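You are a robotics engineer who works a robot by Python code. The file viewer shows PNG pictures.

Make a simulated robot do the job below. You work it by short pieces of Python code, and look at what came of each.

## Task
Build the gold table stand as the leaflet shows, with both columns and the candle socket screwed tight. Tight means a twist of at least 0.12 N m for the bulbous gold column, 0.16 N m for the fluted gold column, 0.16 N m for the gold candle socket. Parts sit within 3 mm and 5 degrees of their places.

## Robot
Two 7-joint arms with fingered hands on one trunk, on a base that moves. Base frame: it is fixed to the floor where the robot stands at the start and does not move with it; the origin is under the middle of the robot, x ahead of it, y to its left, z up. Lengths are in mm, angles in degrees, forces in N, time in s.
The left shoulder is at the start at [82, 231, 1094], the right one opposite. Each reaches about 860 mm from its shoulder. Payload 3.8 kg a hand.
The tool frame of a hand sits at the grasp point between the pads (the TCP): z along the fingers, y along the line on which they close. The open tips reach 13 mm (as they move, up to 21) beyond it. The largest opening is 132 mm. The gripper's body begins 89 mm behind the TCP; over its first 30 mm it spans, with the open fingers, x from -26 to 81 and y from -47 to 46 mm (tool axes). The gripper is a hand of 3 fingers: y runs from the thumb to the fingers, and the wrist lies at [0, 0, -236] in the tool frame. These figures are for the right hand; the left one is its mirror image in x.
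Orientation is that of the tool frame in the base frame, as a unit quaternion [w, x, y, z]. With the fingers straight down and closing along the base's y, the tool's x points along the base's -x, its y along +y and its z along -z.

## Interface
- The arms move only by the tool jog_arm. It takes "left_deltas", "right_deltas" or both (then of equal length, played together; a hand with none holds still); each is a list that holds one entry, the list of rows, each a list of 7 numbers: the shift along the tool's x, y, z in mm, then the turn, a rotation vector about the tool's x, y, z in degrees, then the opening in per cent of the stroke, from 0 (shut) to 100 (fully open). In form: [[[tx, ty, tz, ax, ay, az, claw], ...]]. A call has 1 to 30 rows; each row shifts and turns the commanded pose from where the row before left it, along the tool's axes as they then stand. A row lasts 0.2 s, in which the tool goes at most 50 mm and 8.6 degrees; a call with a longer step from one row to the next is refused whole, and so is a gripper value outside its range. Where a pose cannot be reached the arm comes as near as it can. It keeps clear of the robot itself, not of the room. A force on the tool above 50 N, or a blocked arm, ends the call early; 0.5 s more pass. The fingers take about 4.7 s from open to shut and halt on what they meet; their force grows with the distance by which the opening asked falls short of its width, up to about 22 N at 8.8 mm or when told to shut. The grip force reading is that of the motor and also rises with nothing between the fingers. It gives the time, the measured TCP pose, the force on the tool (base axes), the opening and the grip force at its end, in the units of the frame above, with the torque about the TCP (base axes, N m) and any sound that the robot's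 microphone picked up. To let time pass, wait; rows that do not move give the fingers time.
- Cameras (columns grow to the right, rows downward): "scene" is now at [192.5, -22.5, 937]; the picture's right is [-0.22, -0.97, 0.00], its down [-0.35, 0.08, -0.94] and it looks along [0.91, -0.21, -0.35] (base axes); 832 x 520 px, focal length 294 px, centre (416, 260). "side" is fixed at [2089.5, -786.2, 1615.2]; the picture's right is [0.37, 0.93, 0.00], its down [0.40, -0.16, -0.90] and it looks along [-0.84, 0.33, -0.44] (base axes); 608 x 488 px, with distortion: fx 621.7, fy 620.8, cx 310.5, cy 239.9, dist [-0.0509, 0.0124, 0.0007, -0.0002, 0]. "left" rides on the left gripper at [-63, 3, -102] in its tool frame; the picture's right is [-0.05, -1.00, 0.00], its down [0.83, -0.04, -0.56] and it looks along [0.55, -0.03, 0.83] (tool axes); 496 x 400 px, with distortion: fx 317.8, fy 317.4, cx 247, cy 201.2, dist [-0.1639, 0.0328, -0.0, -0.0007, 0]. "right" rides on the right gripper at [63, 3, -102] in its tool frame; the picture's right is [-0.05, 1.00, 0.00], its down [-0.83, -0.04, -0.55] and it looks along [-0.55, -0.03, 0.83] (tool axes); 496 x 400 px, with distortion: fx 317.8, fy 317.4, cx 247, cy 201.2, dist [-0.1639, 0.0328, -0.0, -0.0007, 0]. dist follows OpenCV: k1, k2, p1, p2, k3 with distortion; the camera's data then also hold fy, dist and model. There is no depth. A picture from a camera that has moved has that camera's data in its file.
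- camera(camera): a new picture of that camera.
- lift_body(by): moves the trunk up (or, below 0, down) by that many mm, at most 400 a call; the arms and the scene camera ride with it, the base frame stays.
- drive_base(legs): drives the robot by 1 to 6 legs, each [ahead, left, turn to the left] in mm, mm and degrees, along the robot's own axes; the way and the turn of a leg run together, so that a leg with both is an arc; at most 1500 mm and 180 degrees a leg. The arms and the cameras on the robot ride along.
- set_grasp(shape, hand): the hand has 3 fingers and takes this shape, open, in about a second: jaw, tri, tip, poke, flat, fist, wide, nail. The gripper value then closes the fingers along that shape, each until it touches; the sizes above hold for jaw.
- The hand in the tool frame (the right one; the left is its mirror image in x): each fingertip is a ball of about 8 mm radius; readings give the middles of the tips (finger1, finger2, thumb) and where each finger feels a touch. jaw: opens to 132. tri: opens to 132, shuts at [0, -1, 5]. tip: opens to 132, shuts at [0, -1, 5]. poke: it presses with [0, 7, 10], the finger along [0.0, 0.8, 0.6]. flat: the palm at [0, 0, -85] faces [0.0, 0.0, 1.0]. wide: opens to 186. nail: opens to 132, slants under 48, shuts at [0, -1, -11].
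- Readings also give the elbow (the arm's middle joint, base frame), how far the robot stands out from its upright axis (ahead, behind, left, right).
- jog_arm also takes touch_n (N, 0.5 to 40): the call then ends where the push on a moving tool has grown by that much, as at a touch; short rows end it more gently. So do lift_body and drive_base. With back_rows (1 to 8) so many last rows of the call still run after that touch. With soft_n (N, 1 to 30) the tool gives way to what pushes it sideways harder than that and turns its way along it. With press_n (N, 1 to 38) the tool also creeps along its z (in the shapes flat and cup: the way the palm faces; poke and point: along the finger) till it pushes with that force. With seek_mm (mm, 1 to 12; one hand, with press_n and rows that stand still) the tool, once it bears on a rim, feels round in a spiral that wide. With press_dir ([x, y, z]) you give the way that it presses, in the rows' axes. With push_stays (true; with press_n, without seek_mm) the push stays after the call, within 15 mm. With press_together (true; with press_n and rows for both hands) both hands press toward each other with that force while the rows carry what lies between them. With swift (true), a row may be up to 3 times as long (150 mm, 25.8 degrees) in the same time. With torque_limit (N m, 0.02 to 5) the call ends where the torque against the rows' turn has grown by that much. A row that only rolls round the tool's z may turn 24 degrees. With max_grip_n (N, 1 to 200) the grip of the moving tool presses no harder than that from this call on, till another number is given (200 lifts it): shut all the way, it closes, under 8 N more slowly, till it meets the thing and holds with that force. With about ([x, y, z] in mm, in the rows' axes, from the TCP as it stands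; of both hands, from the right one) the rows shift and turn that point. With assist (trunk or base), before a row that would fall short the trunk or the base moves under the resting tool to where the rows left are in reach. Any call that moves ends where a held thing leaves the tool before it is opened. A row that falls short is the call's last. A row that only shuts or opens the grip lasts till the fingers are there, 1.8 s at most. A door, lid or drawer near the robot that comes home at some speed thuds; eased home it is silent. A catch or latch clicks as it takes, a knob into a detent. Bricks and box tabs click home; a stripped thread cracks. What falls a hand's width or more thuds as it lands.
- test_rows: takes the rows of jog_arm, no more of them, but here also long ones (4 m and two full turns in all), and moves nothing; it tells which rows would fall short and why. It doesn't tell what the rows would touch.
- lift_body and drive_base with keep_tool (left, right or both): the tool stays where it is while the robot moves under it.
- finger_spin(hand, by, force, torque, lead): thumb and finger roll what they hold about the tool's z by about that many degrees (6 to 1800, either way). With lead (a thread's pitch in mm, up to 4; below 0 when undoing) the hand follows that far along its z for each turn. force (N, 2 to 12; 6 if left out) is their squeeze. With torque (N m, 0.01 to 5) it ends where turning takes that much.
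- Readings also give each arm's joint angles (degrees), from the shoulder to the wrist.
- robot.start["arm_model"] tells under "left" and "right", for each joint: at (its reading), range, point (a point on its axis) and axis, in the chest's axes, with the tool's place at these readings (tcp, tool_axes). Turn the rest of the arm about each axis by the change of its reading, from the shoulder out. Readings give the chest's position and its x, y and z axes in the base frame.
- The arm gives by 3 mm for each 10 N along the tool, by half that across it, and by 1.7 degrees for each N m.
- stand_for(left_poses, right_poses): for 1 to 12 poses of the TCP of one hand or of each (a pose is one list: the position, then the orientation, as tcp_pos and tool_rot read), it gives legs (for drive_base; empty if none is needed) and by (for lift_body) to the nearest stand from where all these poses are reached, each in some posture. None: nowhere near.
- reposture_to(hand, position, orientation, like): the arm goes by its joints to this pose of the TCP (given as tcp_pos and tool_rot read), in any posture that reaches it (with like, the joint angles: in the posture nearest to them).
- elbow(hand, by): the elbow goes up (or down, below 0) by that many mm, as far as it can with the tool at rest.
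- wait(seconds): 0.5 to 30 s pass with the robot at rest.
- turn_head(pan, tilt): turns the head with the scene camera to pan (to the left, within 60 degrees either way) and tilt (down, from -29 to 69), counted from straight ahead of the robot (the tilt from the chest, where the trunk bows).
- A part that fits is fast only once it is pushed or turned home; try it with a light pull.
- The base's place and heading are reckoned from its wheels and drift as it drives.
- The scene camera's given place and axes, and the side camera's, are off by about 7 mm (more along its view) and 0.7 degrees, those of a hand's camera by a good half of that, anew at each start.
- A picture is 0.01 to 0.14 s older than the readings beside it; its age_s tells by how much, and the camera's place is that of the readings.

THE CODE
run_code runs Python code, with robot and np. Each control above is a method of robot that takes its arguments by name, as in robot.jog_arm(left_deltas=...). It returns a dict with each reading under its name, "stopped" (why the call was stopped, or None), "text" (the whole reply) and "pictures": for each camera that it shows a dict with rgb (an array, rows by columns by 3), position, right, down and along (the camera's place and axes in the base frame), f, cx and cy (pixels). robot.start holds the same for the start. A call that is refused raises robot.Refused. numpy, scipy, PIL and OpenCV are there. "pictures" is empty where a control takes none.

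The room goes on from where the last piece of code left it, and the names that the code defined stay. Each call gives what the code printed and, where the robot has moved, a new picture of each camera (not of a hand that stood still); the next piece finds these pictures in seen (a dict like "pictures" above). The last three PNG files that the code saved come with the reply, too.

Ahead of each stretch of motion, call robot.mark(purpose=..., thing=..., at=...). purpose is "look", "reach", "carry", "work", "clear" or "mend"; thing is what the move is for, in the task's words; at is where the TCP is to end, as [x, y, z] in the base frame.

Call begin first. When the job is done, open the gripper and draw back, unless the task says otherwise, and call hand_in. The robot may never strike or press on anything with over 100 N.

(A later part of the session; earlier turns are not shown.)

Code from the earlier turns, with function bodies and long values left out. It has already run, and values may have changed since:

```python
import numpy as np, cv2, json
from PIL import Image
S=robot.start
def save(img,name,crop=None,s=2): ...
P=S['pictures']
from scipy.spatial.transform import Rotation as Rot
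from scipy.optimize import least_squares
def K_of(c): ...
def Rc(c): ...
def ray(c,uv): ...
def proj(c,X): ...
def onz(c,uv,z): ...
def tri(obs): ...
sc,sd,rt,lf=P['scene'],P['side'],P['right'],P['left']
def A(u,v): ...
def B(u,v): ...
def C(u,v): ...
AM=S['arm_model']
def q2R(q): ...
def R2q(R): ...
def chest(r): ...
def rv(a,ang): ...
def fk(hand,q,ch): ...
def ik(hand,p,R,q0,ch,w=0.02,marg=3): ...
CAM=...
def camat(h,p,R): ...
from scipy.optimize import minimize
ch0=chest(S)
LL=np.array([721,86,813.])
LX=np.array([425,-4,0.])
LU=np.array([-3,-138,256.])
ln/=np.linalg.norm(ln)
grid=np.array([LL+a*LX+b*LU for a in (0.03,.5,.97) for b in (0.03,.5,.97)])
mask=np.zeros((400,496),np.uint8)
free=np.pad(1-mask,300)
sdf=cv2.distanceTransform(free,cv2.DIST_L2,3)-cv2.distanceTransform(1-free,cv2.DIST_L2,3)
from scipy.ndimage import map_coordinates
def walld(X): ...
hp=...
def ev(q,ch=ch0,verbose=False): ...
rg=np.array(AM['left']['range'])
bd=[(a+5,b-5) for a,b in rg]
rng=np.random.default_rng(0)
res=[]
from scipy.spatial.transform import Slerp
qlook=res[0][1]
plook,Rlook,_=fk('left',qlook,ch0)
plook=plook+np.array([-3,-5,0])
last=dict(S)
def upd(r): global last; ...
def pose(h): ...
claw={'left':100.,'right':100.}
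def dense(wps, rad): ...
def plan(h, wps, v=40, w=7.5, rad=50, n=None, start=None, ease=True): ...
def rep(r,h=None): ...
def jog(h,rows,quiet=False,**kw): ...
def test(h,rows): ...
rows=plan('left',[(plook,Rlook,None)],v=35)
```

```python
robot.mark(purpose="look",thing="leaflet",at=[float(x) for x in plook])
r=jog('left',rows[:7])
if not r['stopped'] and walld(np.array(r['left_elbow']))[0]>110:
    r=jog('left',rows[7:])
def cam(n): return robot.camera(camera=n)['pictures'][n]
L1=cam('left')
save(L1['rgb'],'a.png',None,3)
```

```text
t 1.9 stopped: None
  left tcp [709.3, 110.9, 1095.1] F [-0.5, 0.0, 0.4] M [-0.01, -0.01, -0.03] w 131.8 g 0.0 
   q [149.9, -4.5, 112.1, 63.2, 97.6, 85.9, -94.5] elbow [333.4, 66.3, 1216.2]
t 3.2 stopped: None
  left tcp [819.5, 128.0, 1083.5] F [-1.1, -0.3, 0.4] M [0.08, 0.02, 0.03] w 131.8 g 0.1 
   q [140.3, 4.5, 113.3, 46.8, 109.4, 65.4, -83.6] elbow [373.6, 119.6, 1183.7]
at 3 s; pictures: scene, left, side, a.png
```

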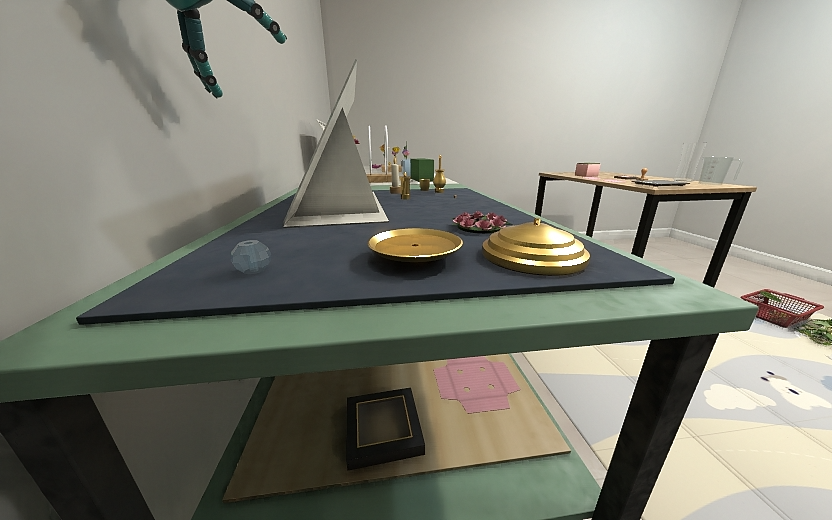

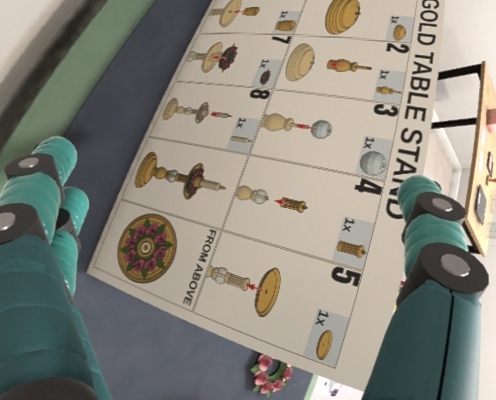

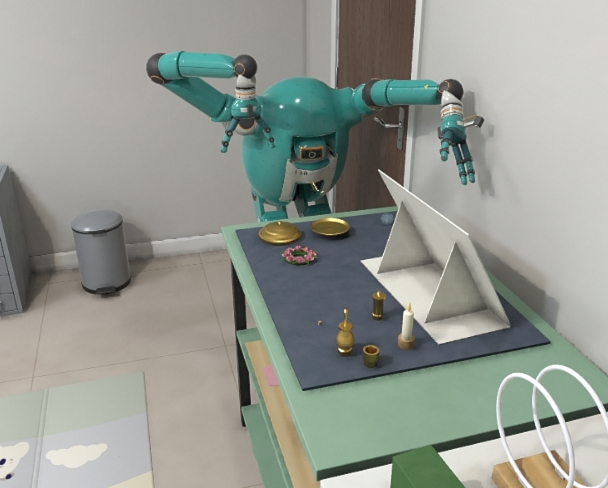

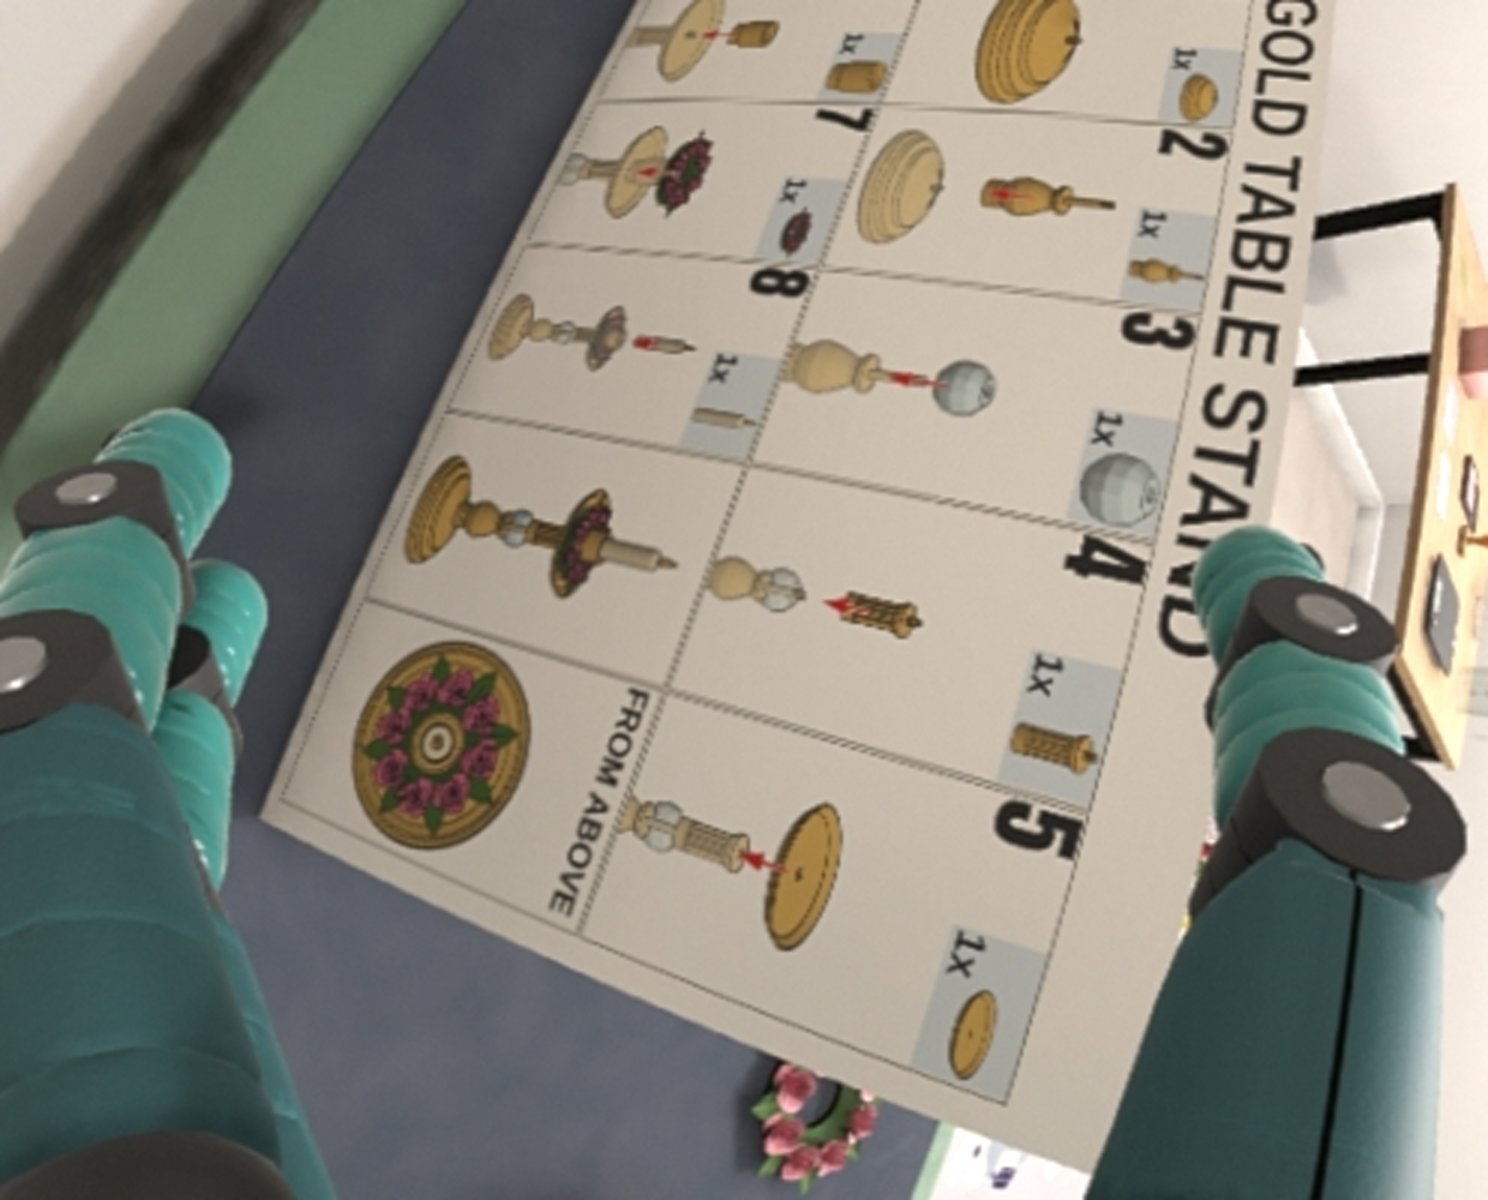

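```python
def avg(n,k=4):
    cs=[cam(n) for _ in range(k)];c=dict(cs[0]);c['rgb']=np.mean([x['rgb'] for x in cs],0).round().astype(np.uint8);return c
L1=avg('left')
W,H=1600,1150
a,b=np.meshgrid(np.linspace(1.05,-.05,W),np.linspace(1.08,-.08,H))
X=LL+a.reshape(-1,1)*LX+b.reshape(-1,1)*LU
uv=proj(L1,X).reshape(H,W,2).astype(np.float32)
Image.fromarray(cv2.remap(L1['rgb'],uv[...,0],uv[...,1],cv2.INTER_CUBIC)).save('a.png')
```

```text
at 3 s; pictures: a.png
```

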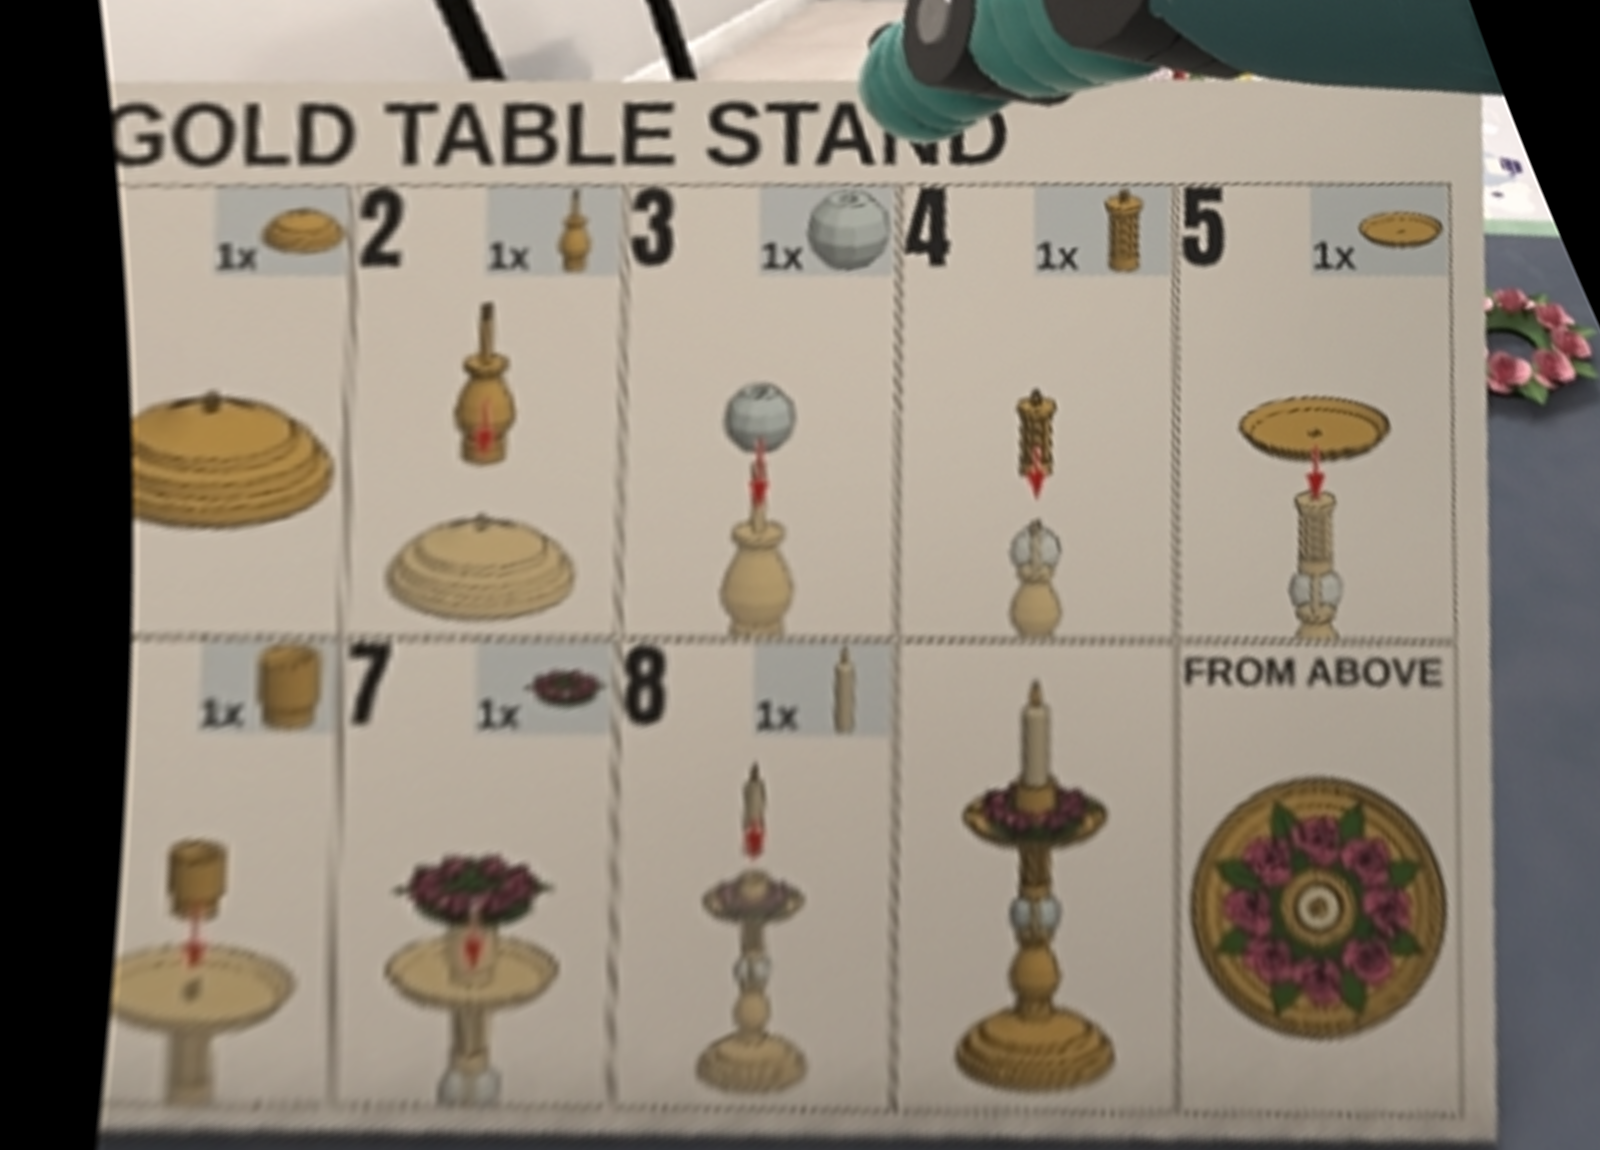

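```python
def Rd(phi):
    c,s=np.cos(np.radians(phi)),np.sin(np.radians(phi))
    x=np.array([c,s,0]);z=np.array([0,0,-1.]);return np.c_[x,np.cross(z,x),z]
p,R=pose('left');print(R.T@(L1['position']-p),R.T@L1['along'],CAM['left']['along'],last['chest position'])
REC={'S':dict(S),'L1':dict(last)}
def sim(h,rows,ch=None,q=None,start=None,every=3):
    p,R=start if start is not None else pose(h);q=np.array(last[h+'_joint angles']) if q is None else q;ch=ch or chest(last)
    for i,r in enumerate(rows):
        p=p+R@np.array(r[:3]);R=R@Rot.from_rotvec(np.radians(r[3:6])).as_matrix()
        q,e=ik(h,p,R,q,ch,marg=1)
        if i%every==0 or i==len(rows)-1: print(i,p.round(0),q.round(0),'elb',fk(h,q,ch)[2][3].round(0),round(e,1))
    return q
rows=plan('left',[((610,105,1040),Rd(-90),70),((528,95,905),Rd(-75),50)],v=40,rad=90)
print(len(rows));test('left',rows);sim('left',rows)
save(lf['rgb'],'a.png',(205,5,265,65),12)
save(avg('scene')['rgb'],'b.png',(220,228,280,288),12)
```

```text
[ -64.3     4.16 -101.31] [ 0.55 -0.03  0.83] [ 0.55 -0.03  0.83] [41.0, -0.8, 1072.6]
15
every row is in reach
left fingertips at the last pose, as now bent (base frame): [[455.0, 88.0, 899.0], [462.0, 65.0, 899.0], [602.0, 115.0, 900.0]]
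0 [ 809.  127. 1081.] [141.   3. 113.  49. 107.  67. -80.] elb [ 369.  108. 1185.] 0.0
3 [ 746.  120. 1068.] [145.  -5. 109.  57.  95.  77. -57.] elb [ 346.   67. 1190.] 0.0
6 [ 683.  113. 1055.] [146.  -8. 108.  57.  86.  91. -37.] elb [ 336.   53. 1191.] 0.0
9 [ 634.  108. 1037.] [145.  -6. 109.  52.  81. 104. -17.] elb [ 343.   61. 1187.] 0.0
12 [559.  99. 956.] [152. -22. 123.  83.  76.  92. -18.] elb [ 282.  -12. 1173.] 0.0
14 [528.  95. 905.] [160. -22. 143.  93.  71.  77. -14.] elb [ 258.  -21. 1197.] 0.0
at 3 s; pictures: scene, side, a.png, b.png
```

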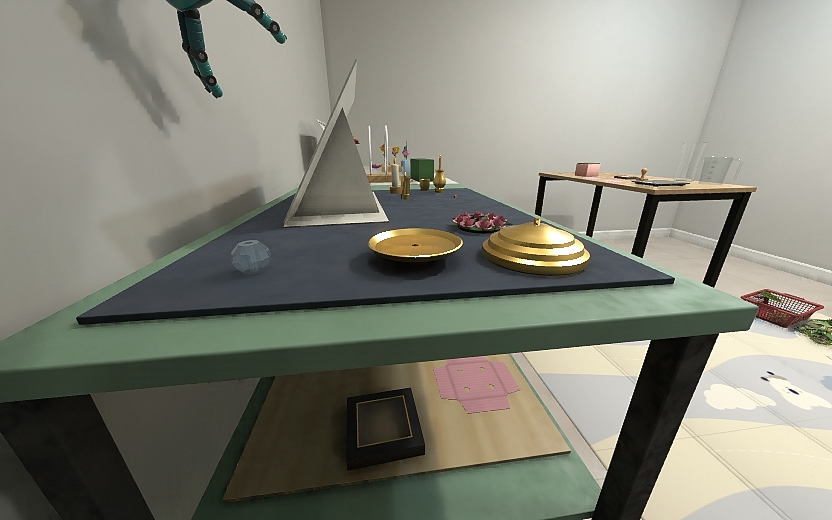

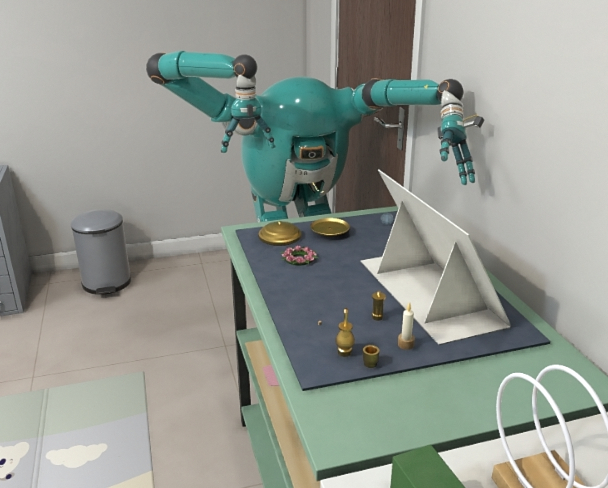

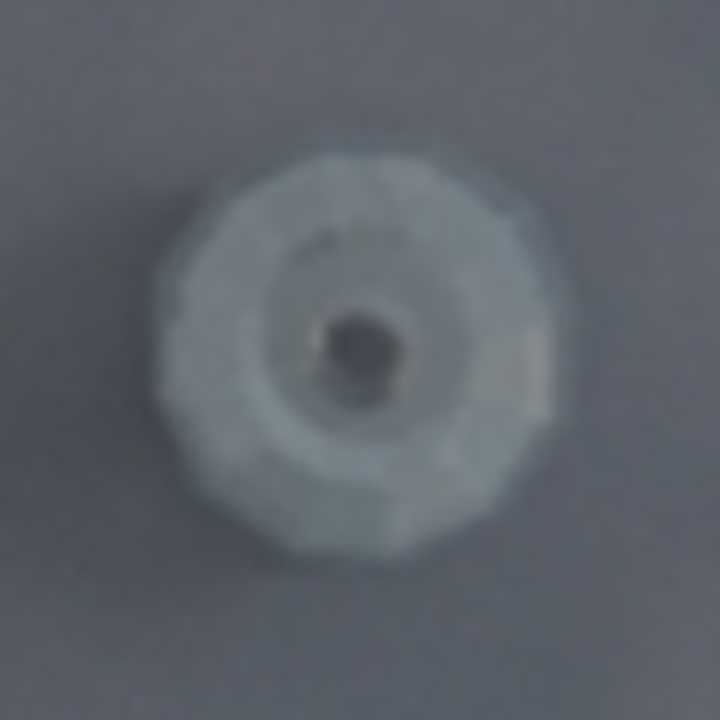

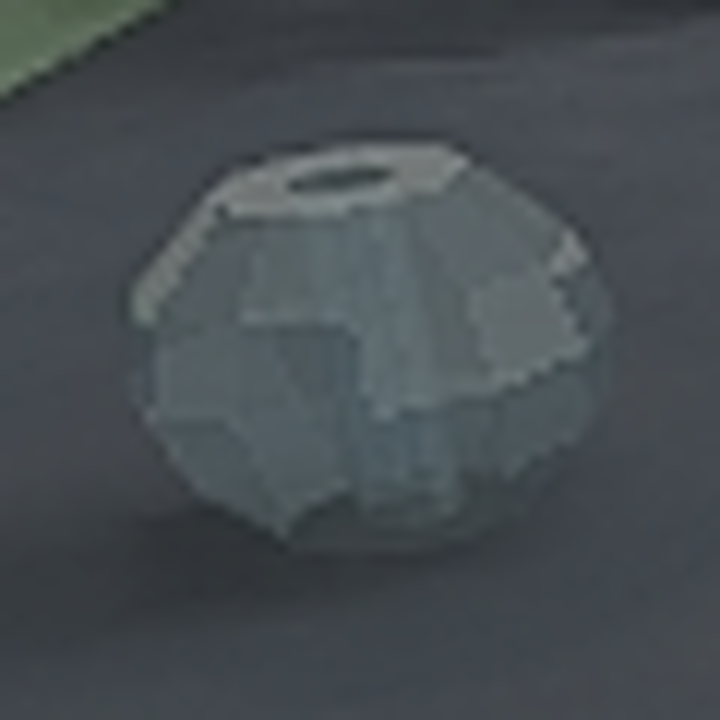

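```python
rows2=plan('left',[((610,105,1040),Rd(-90),70),((528,95,905),Rd(-75),50),((528,95,835),None,None)],v=40,rad=90)
t=robot.test_rows(left_deltas=[rows2])['text'];print(t)
if t.startswith('every row'):
    robot.mark(purpose="reach",thing="crystal ball",at=[528,95,838])
    r=jog('left',rows)
    print(r['text'])
    L2=avg('left');S2=avg('scene');D2=avg('side');REC['L2']=dict(last)
    save(L2['rgb'],'a.png',None,2.5)
    save(S2['rgb'],'b.png',(170,120,330,290),6)
```

```text
every row is in reach
left fingertips at the last pose, as now bent (base frame): [[456.0, 88.0, 829.0], [462.0, 65.0, 829.0], [603.0, 115.0, 830.0]]
t 6.6 stopped: None
  left tcp [531.5, 95.5, 903.2] F [-0.3, -0.1, 0.0] M [-0.01, -0.02, 0.03] w 67.3 g 0.1 
   q [158.8, -23.8, 139.6, 93.8, 73.1, 79.2, -14.7] elbow [258.8, -26.0, 1184.6]
clock: 6.6
left_tcp_pos: [531.5, 95.5, 903.2]
left_tool_rot: [-0.002, 0.794, -0.608, 0.004]
left_wrist_force: [-0.3, -0.1, 0.0]
left_moment: [-0.01, -0.02, 0.03]
left_gripper_width: 67.3
left_grip_force: 0.1
left_shape: jaw
left_fingertips: [[-11.8, 41.3, 5.5], [11.4, 41.1, 5.2], [0.4, -43.1, 4.0]]
left_joint angles: [158.8, -23.8, 139.6, 93.8, 73.1, 79.2, -14.7]
left_elbow: [258.8, -26.0, 1184.6]
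right_tcp_pos: [329.8, -288.8, 1047.3]
right_tool_rot: [0.001, 0.0, 1.0, 0.0]
right_wrist_force: [0.9, -0.7, 0.4]
right_moment: [0.02, 0.04, 0.01]
right_gripper_width: 131.8
right_grip_force: 0.0
right_shape: jaw
right_fingertips: [[12.5, 74.1, 5.0], [-11.8, 74.5, 5.1], [0.6, -74.8, 3.9]]
right_joint angles: [38.5, 127.4, 17.7, 123.9, -45.2, 91.0, 137.7]
right_elbow: [115.9, -495.8, 1258.1]
left joints allow a turn about the tool's z of: [160.0, -180.0]
trunk travel left (down, up): [-373.0, 109.0]
robot x, y, heading: [-2.9, -0.4, -0.1]
stands out: [604.0, 280.0, 312.0, 574.0]
chest position: [42.0, 0.6, 1071.8]
chest axes: [[0.8906, 0.0, -0.4547], [0.0, 1.0, 0.0], [0.4547, 0.0, 0.8906]]
head pan, tilt: [-12.9, 20.7]
at 7 s; pictures: scene, left, side, a.png, b.png
```

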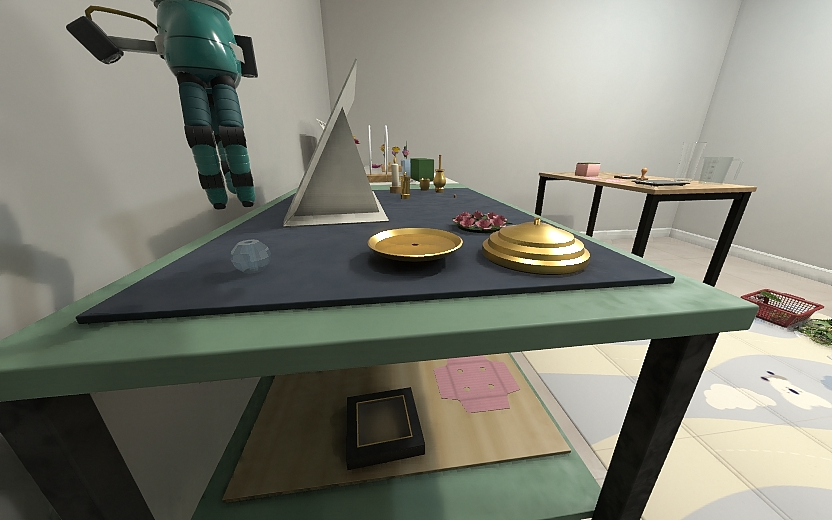

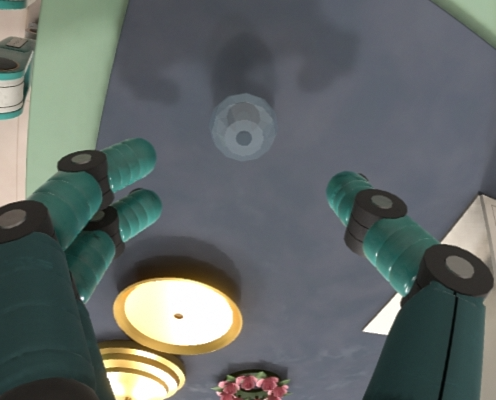

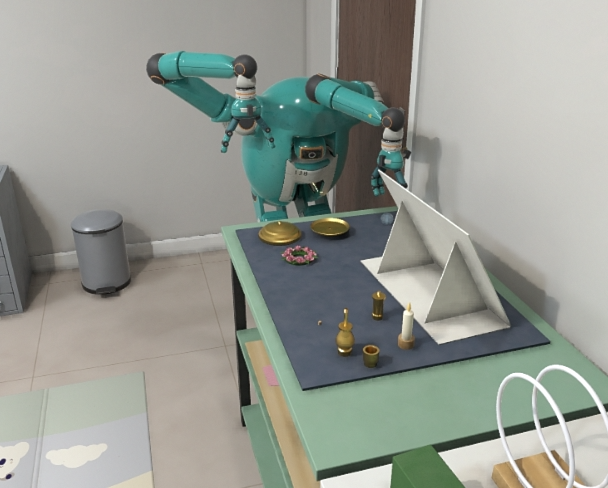

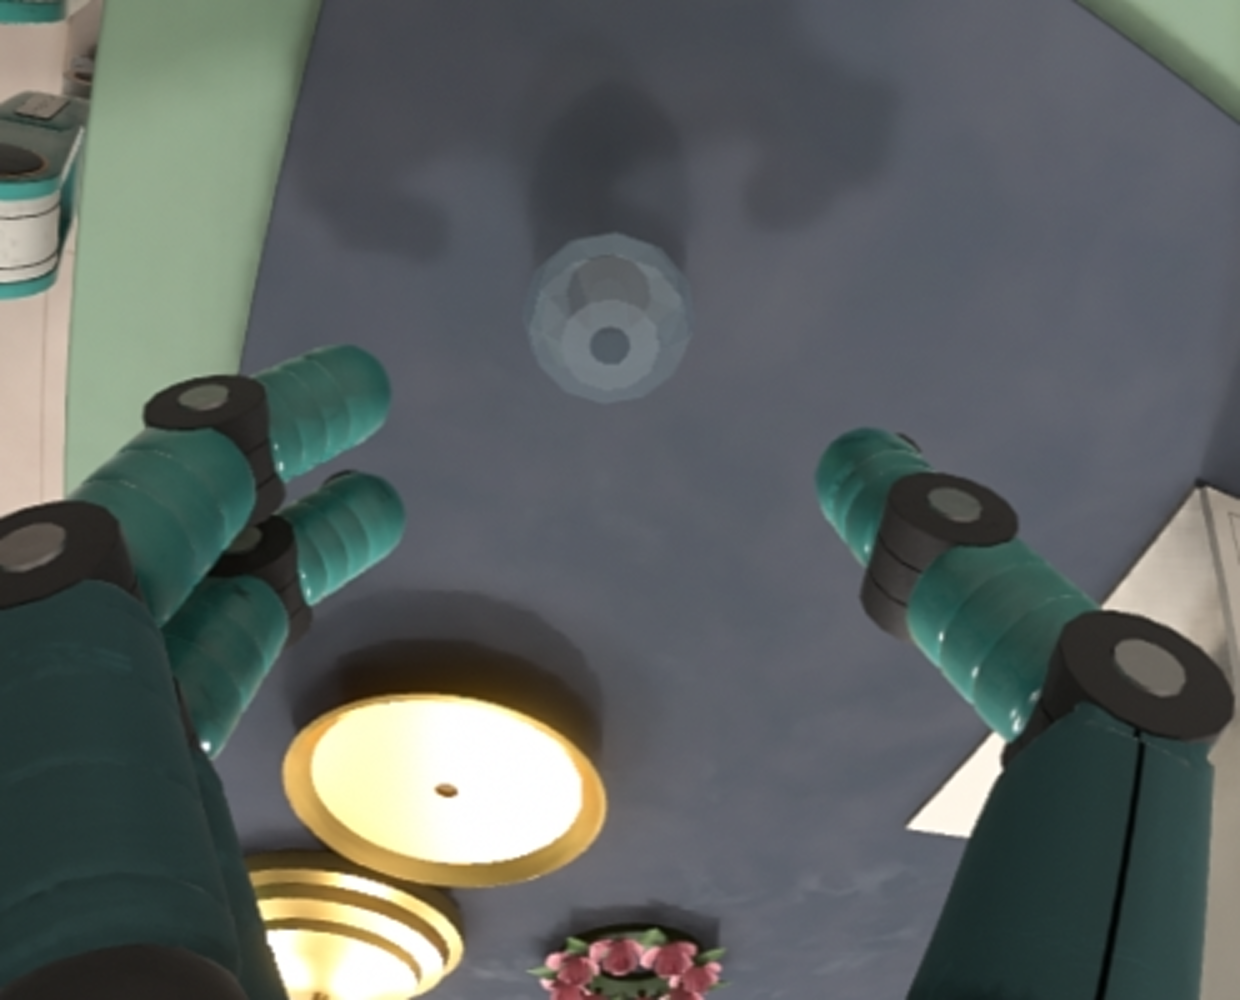

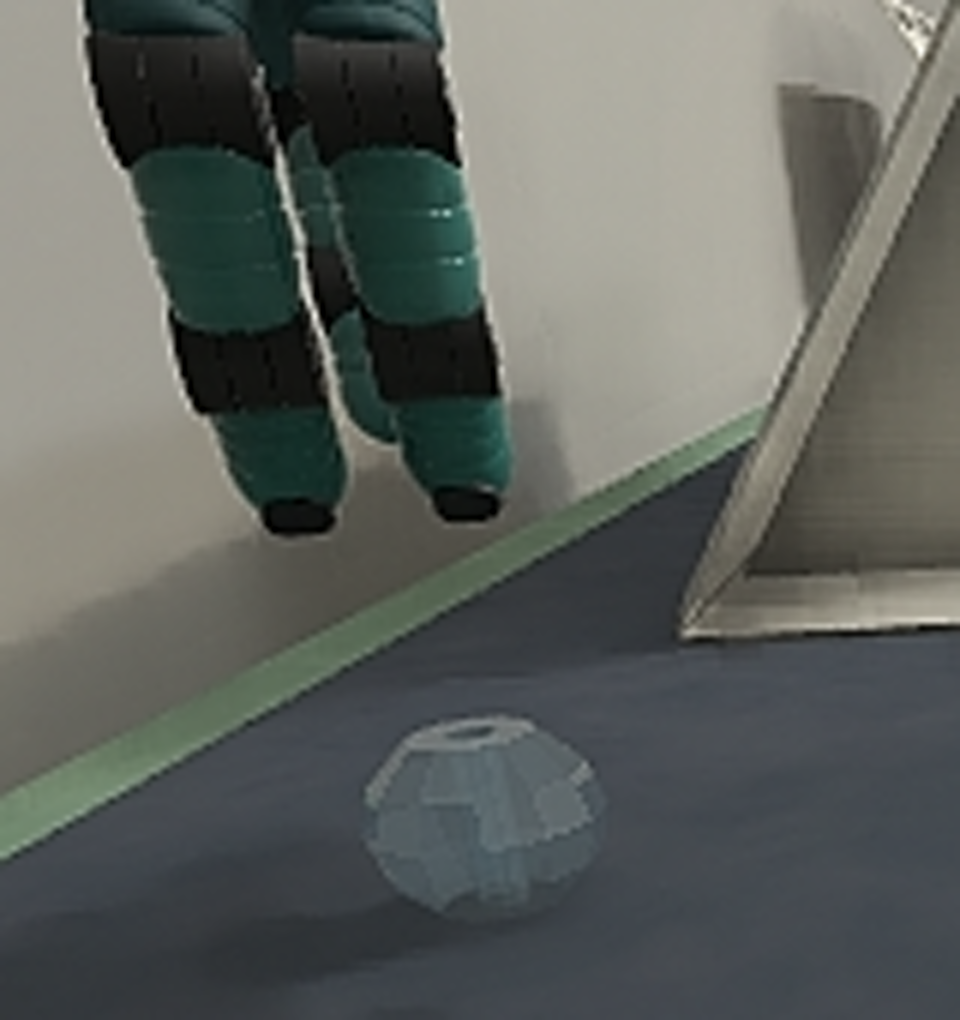

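```python
for k,c in [('S',lf),('L1',L1),('L2',L2)]:
    r=REC[k];p=np.array(r['left_tcp_pos']);R=q2R(r['left_tool_rot'])
    pf,Rf,_=fk('left',r['left_joint angles'],chest(r))
    print(k,'tcp',p,'fromcam',c['position']-R@np.array([-63,3,-102]),'fk',pf,'off',R.T@(c['position']-p));print((R.T@Rc(c)).T.round(4).tolist())
for c in [sc,S2]: print(c['position'],c['along'].tolist(),c['right'].tolist())
def grid_img(items,name,cols=3,size=480):
    # items: (img,(u,v),half,label[,marks]) crops with pixel ticks
    tiles=[]
    for it in items:
        img,(u,v),hf,lab=it[:4];s=size/(2*hf)
        M=np.array([[s,0,size/2-s*u],[0,s,size/2-s*v]])
        t=cv2.warpAffine(img,M,(size,size),flags=cv2.INTER_CUBIC)
        st=5 if hf<=20 else 10 if hf<=50 else 20
        for x in range(int(np.ceil((u-hf)/st))*st,int(u+hf)+1,st):
            X=int(round((x-u)*s+size/2));cv2.line(t,(X,0),(X,8),(255,255,0),1);cv2.putText(t,str(x),(X-12,20),0,.38,(255,255,0),1)
        for y in range(int(np.ceil((v-hf)/st))*st,int(v+hf)+1,st):
            Y=int(round((y-v)*s+size/2));cv2.line(t,(0,Y),(8,Y),(255,255,0),1);cv2.putText(t,str(y),(10,Y+4),0,.38,(255,255,0),1)
        if len(it)>4:
            for m in it[4]:
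                cv2.circle(t,(int(round((m[0]-u)*s+size/2)),int(round((m[1]-v)*s+size/2))),1,(255,0,0),-1)
        else: cv2.drawMarker(t,(size//2,size//2),(255,0,0),cv2.MARKER_CROSS,9,1)
        cv2.putText(t,lab,(40,size-8),0,.5,(0,255,255),1);tiles.append(t)
    while len(tiles)%cols: tiles.append(np.zeros_like(tiles[0]))
    Image.fromarray(np.vstack([np.hstack(tiles[i:i+cols]) for i in range(0,len(tiles),cols)])).save(name)
R2=avg('right')
CAMS={'lf':('left',lf),'L1':('left',L1),'L2':('left',L2),'sc':('scene',S2),'sd':('side',D2),'rt':('right',R2)}
OBS={
'balltop':{'lf':(234.5,33.5),'L2':C(610,346),'sc':(247.7,242.4)},
'dishhole':{'lf':(393,50),'L2':C(447,790),'sc':A(717,716),'sd':B(438,312),'rt':C(993,556)},
'leafnr':{'L2':C(906,827),'sc':A(625,632),'sd':B(563,443),'rt':C(923,768)},
'leafnl':{'L2':C(1200,483),'sc':A(259,651),'L1':(86.5,272.5)},
'stud':{'sc':A(1146,622),'sd':B(237,287),'rt':C(723,556)},
'matnr':{'sc':(674,279),'sd':B(63,322),'rt':C(474,328)},
'matnl':{'sc':(77,318),'lf':(141.5,91)},
'matfr':{'sc':A(903,519),'sd':B(331,958)},
'tiny':{'sc':A(857,546),'sd':B(399,691),'rt':C(622,944)},
'ltn':{'sc':A(511,67),'sd':B(634,77)},
}
items=[(CAMS[c][1]['rgb'],uv,12,k+' '+c) for k,o in OBS.items() for c,uv in o.items()]
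grid_img(items[:15],'a.png',5,300);grid_img(items[15:],'b.png',5,300)
```

```text
S tcp [ 499.7   83.2 1123.3] fromcam [ 501.     83.5  1121.72] fk [ 499.45   82.72 1122.33] off [ -64.3     3.3  -100.42]
[[-0.053, -0.9986, -0.0011], [0.8316, -0.0435, -0.5536], [0.5528, -0.0303, 0.8328]]
L1 tcp [ 819.5  128.  1083.5] fromcam [ 820.52  129.46 1082.9 ] fk [ 819.21  128.29 1083.61] off [ -64.3     4.16 -101.31]
[[-0.0507, -0.9987, -0.0032], [0.831, -0.0404, -0.5548], [0.554, -0.0308, 0.832]]
L2 tcp [531.5  95.5 903.2] fromcam [531.32  95.19 903.58] fk [530.12  96.15 903.97] off [ -62.75    3.25 -102.38]
[[-0.05, -0.9987, -0.001], [0.8313, -0.041, -0.5543], [0.5536, -0.0286, 0.8323]]
[192.5 -22.5 937. ] [0.9118, -0.2083, -0.354] [-0.2227, -0.9749, 0.0]
[192.5 -22.5 936.7] [0.9118, -0.2083, -0.354] [-0.2227, -0.9749, 0.0]
at 7 s; pictures: a.png, b.png
```

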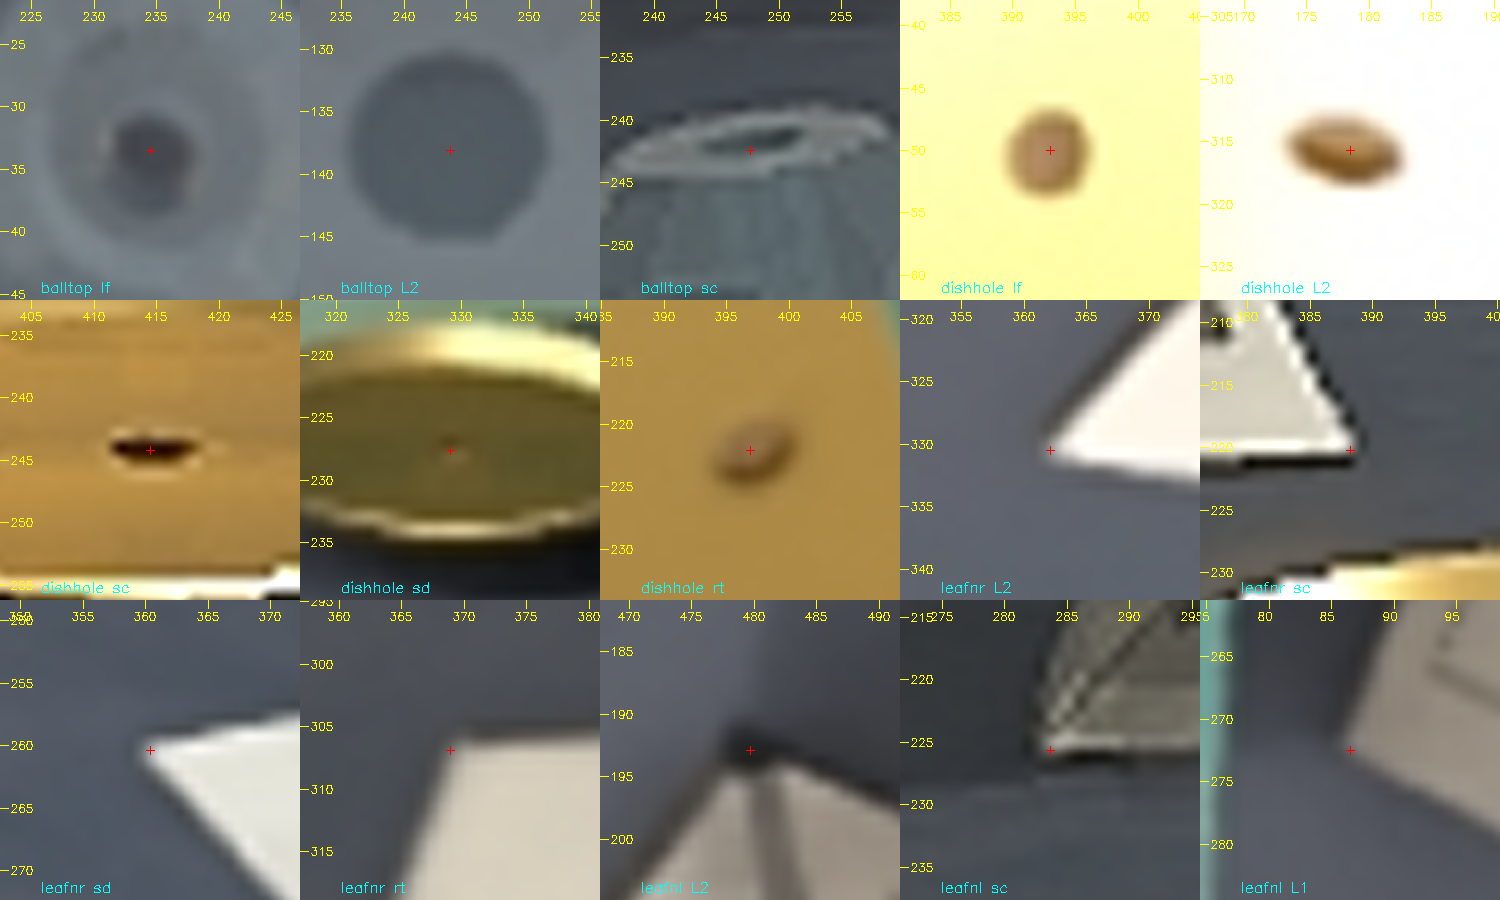

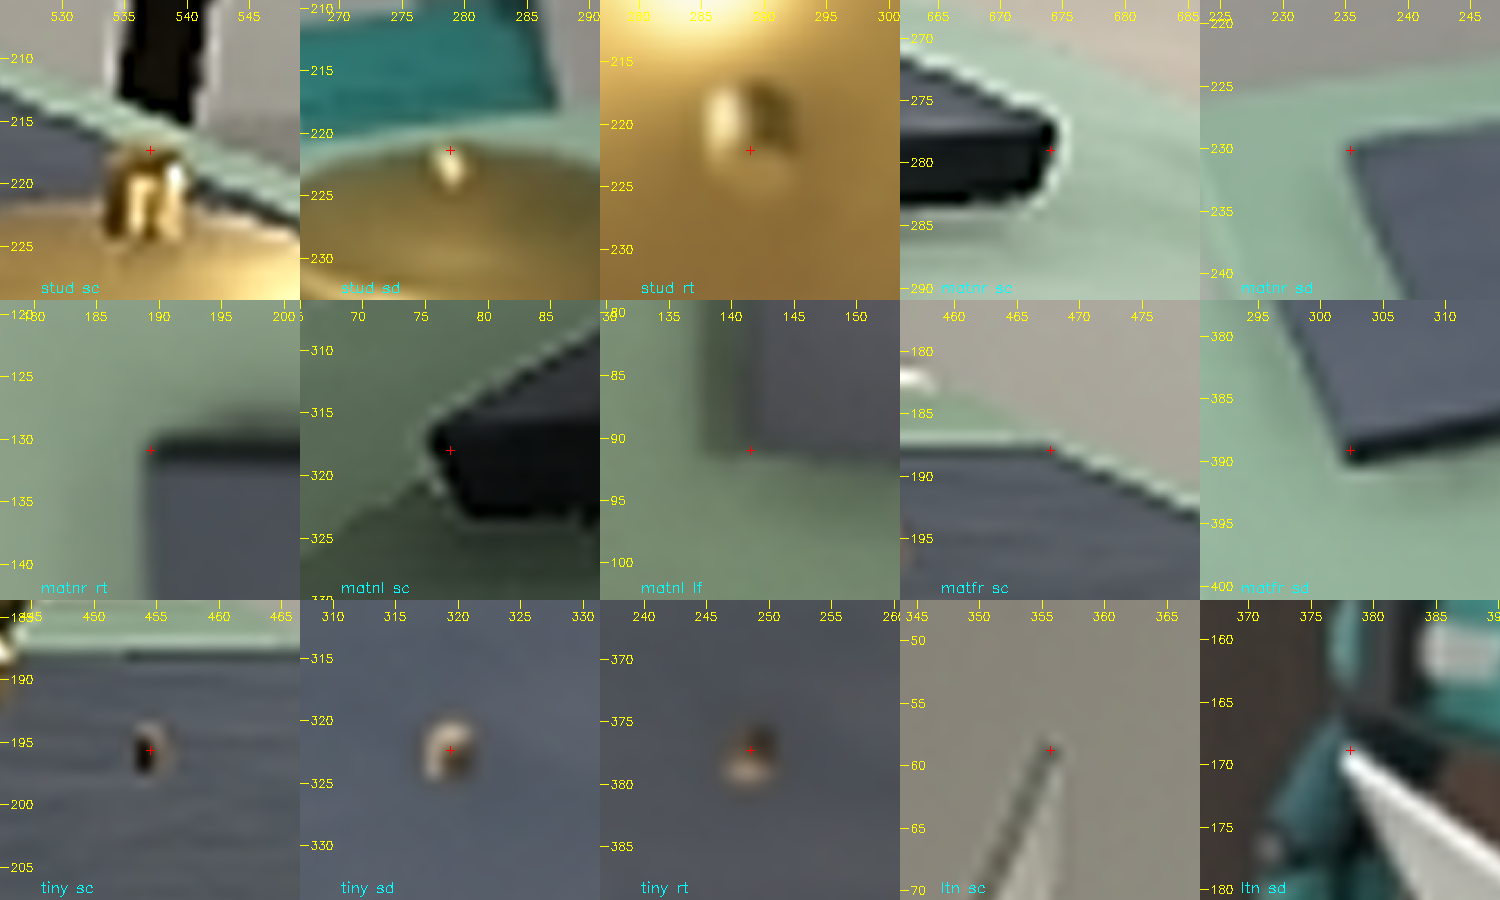

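```python
def orth(M): U,_,V=np.linalg.svd(M);return U@V
RM={'left':orth(np.array([[-0.0512,-0.9987,-0.0015],[0.8313,-0.0416,-0.5542],[0.5535,-0.0297,0.8324]]).T),
    'right':orth(np.array([[-0.0512,0.9987,0.0015],[-0.8313,-0.0416,-0.5542],[-0.5535,-0.0297,0.8324]]).T)}
PM={'left':np.array([-63.2,3.2,-101.9]),'right':np.array([63.2,3.2,-101.9])}
def pose_c(h,c):
    R=Rc(c)@RM[h].T;return np.array(c['position'])-R@PM[h],R
def pose(h): return pose_c(h,cam(h))
print(pose('left'),pose('right'))
CAL={k:np.zeros(6) for k in ['left','right','scene','side']}
def cor(n,c,e=None):
    e=CAL[n] if e is None else e
    R=Rc(c);d=dict(c);d['position']=np.array(c['position'])+R@e[:3]
    R2_=R@Rot.from_rotvec(np.radians(e[3:])).as_matrix();d['right'],d['down'],d['along']=R2_.T;return d
OBS={
'balltop':{'lf':(234.5,33.8),'L2':(243.5,137.9),'sc':(247.7,241.9)},
'dishhole':{'lf':(392.8,50.3),'L2':(178,315.7),'sc':(414.6,244.1),'sd':(329.1,227.9),'rt':(397.2,222.5)},
'leafnr':{'L2':(361.5,331),'sc':(388.7,220),'sd':(359.5,259.8),'rt':(369,306.2)},
'leafnl':{'L2':(479.8,192.7),'sc':(283.2,225.3),'L1':(86,272.6)},
'stud':{'sc':(537,217.6),'sd':(278.6,220.8),'rt':(289,222.8)},
'matnr':{'sc':(674.8,277),'sd':(235.3,229.7),'rt':(188.5,131.8)},
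'matnl':{'sc':(75,316.8),'lf':(141.7,91.3)},
'matfr':{'sc':(467.7,187.5),'sd':(302,388.6)},
'tiny':{'sc':(454.6,195.6),'sd':(319.3,322.5),'rt':(248.6,377.4)},
'ltn':{'sc':(355.7,58),'sd':(377.8,168.8)},
}
# known points: (camera key, world point, uv, sigma)
pL2,RL2=pose_c('left',L2)
KN=[('sc',pL2+RL2@np.array([-12,41.3,5]),(217.9,200.5),1.5),('sc',pL2+RL2@np.array([12,41.3,5]),(246.2,198.3),1.5),
    ('L2',pL2+RL2@np.array([-12,41.3,5]),C(343,390),3),('L2',pL2+RL2@np.array([12,41.3,5]),C(361,516),3),('L2',pL2+RL2@np.array([0,-43,4]),C(863,474),3)]
SIG={'left':[3,3,3,.3,.3,.3],'right':[3,3,3,.3,.3,.3],'scene':[5,5,8,.5,.5,.5],'side':[5,5,8,.5,.5,.5]}
names=list(CAL);pk=list(OBS)
def fres(x):
    E={n:x[6*i:6*i+6] for i,n in enumerate(names)};X=dict(zip(pk,x[24:].reshape(-1,3)))
    cc={k:cor(n,c,E[n]) for k,(n,c) in CAMS.items()};r=[]
    for k,o in OBS.items():
        for c,uv in o.items(): r+=list((proj(cc[c],X[k])[0]-uv)/.6)
    for c,Xk,uv,s in KN: r+=list((proj(cc[c],Xk)[0]-uv)/s)
    r+=[(X['matnr'][2]-X['matnl'][2])/.3,(X['matnr'][2]-X['matfr'][2])/.3,(X['leafnr'][2]-X['matnr'][2]-1.5)/1,(X['leafnl'][2]-X['matnr'][2]-1.5)/1]
    for n in names: r+=list(E[n]/SIG[n])
    return np.array(r)
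x0=np.r_[np.zeros(24),np.concatenate([tri([(CAMS[c][1],uv) for c,uv in OBS[k].items()])[0] for k in pk])]
s=least_squares(fres,x0);print(s.cost,s.fun.round(1))
cov=np.linalg.inv(s.jac.T@s.jac);sg=np.sqrt(np.diag(cov))
for i,n in enumerate(names): CAL[n]=s.x[6*i:6*i+6];print(n,CAL[n],sg[6*i:6*i+6])
XP=dict(zip(pk,s.x[24:].reshape(-1,3)))
for i,k in enumerate(pk): print(k,XP[k],sg[24+3*i:27+3*i])
print('ball in tool',RL2.T@(XP['balltop']-pL2))
```

```text
(array([531.44,  95.  , 903.68]), array([[ 0.26, -0.97,  0.01],
       [-0.97, -0.26, -0.  ],
       [ 0.  , -0.01, -1.  ]])) (array([ 331.  , -289.9 , 1048.39]), array([[-1.,  0.,  0.],
       [ 0.,  1.,  0.],
       [-0.,  0., -1.]]))
15.111244222976454 [ 0.4  0.3  0.2 -0.5  0.5 -0.5 -0.  -0.4 -0.2  0.4 -0.8 -0.1  0.3 -0.7
 -0.8 -0.8 -0.2 -0.1  0.3  0.6  0.1  0.7  0.4  0.4 -0.2  0.4 -1.5  1.3
  0.6 -0.2  0.3  0.   0.2  0.3  0.2  0.1  0.1  0.1 -0.9 -0.4  0.4  0.2
 -0.1 -0.2  0.2 -0.   0.2 -1.2  0.1 -0.1  0.5  0.6  0.3 -0.1  0.   0.3
 -0.1 -0.2 -0.1  0.3  0.4 -0.2  1.1 -0.2 -1.  -0.2 -0.8  0.2  0.4  0.6
  0.1  0.2  0.7  0.6  0.4 -0.1 -0.9  0.1  1.5  1.1  0.6  0.3  0.8 -1.2
  0.3 -0.7  0.3 -0.4 -1.7 -0.6 -0.2  0.7  0.5  0.1 -0.1 -0.3  0.1  0.2]
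left [ 1.28 -0.29 -2.6   0.02  0.45  0.33] [0.9  0.76 0.81 0.15 0.16 0.1 ]
right [ 1.91  0.99  2.33 -0.36  0.09 -0.21] [1.92 1.78 1.88 0.2  0.21 0.21]
scene [  1.38  -2.03 -13.47  -0.31  -0.08   0.33] [1.52 1.07 1.15 0.12 0.17 0.1 ]
side [ 2.51  0.7  -1.18 -0.13  0.05  0.09] [4.23 4.53 6.55 0.15 0.14 0.28]
balltop [533.71  93.57 844.24] [0.54 0.48 1.04]
dishhole [530.51 -98.23 827.35] [0.58 0.83 1.06]
leafnr [730.32 -93.38 812.43] [1.17 1.07 1.13]
leafnl [734.51  97.95 812.32] [0.81 0.58 1.1 ]
stud [ 497.8  -247.66  860.42] [1.37 1.31 1.15]
matnr [ 401.27 -358.02  810.25] [1.35 1.76 1.01]
matnl [456.52 213.95 810.21] [0.9  0.91 1.  ]
matfr [1176.96 -436.65  810.19] [3.63 2.56 1.05]
tiny [ 975.47 -315.33  813.07] [2.89 1.94 1.57]
ltn [ 732.53  -51.47 1073.94] [5.67 1.45 1.89]
ball in tool [ 1.73 -1.37 59.46]
at 7 s; pictures: none, as the robot has not moved
```

```python
Rb=Rd(-75);pb=np.array([533.7,93.6,832.2])-Rb@np.array([0,.4,0])
rows=plan('left',[(pb,Rb,42)],v=22)
r=jog('left',rows)
p,R=pose('left');print(p,p-pb)
if np.linalg.norm(p-pb)<2.5 and not r['stopped']:
    d=R.T@(pb-p)
    r=jog('left',[[*map(float,d),0,0,0,36],[0,0,0,0,0,0,0],[0,0,0,0,0,0,0]],max_grip_n=12)
    print(r['text'][:700])
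L3=avg('left');S3=avg('scene');REC['L3']=dict(last)
save(L3['rgb'],'a.png',(120,80,380,290),5)
save(S3['rgb'],'b.png',(200,200,300,290),9)
```

```text
t 8.1 stopped: None
  left tcp [532.4, 95.4, 831.7] F [-0.8, -0.3, 0.4] M [-0.01, 0.0, 0.01] w 55.1 g 0.0 
   q [153.9, -23.4, 145.6, 93.3, 75.3, 70.1, -14.8] elbow [271.5, -22.0, 1163.5]
[533.12  92.42 832.19] [-0.97 -1.28 -0.01]
t 11.1 stopped: None
  left tcp [532.6, 94.8, 831.9] F [0.8, 1.0, -0.9] M [0.0, 0.01, 0.0] w 0.1 g 3.1 
   q [153.7, -23.2, 145.4, 93.1, 75.2, 70.2, -14.8] elbow [274.8, -21.3, 1161.7]
clock: 11.1
left_tcp_pos: [532.6, 94.8, 831.9]
left_tool_rot: [-0.001, 0.794, -0.608, -0.001]
left_wrist_force: [0.8, 1.0, -0.9]
left_mean force: [-0.37, 0.15, 0.23]
left_moment: [0.0, 0.01, 0.0]
left_gripper_width: 0.1
left_grip_force: 3.1
left_shape: jaw
left_fingertips: [[-13.0, 1.6, 4.0], [12.3, 2.0, 3.4], [0.2, -4.2, 3.2]]
left_joint angles: [153.7, -23.2, 145.4, 93.1, 75.2, 70.2, -14.8]
left_elbow: [274.8, -21.3, 1161.7]
right_tcp_pos: [329.8, -288.8, 1047.5]
right_tool_rot: [0.001, 0.0, 1.0, 0.0]
right_wrist_force: [-0.1, 0.5, -0.4]
right_mean force: [0.12, 0.28, -0.12]
right_moment: [-0.01, 0.02, -0.01]
right_gripper_width: 131.8
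right_grip_force: 0.0
right_shape: jaw
right_fingertip
at 11 s; pictures: scene, left, side, a.png, b.png
```

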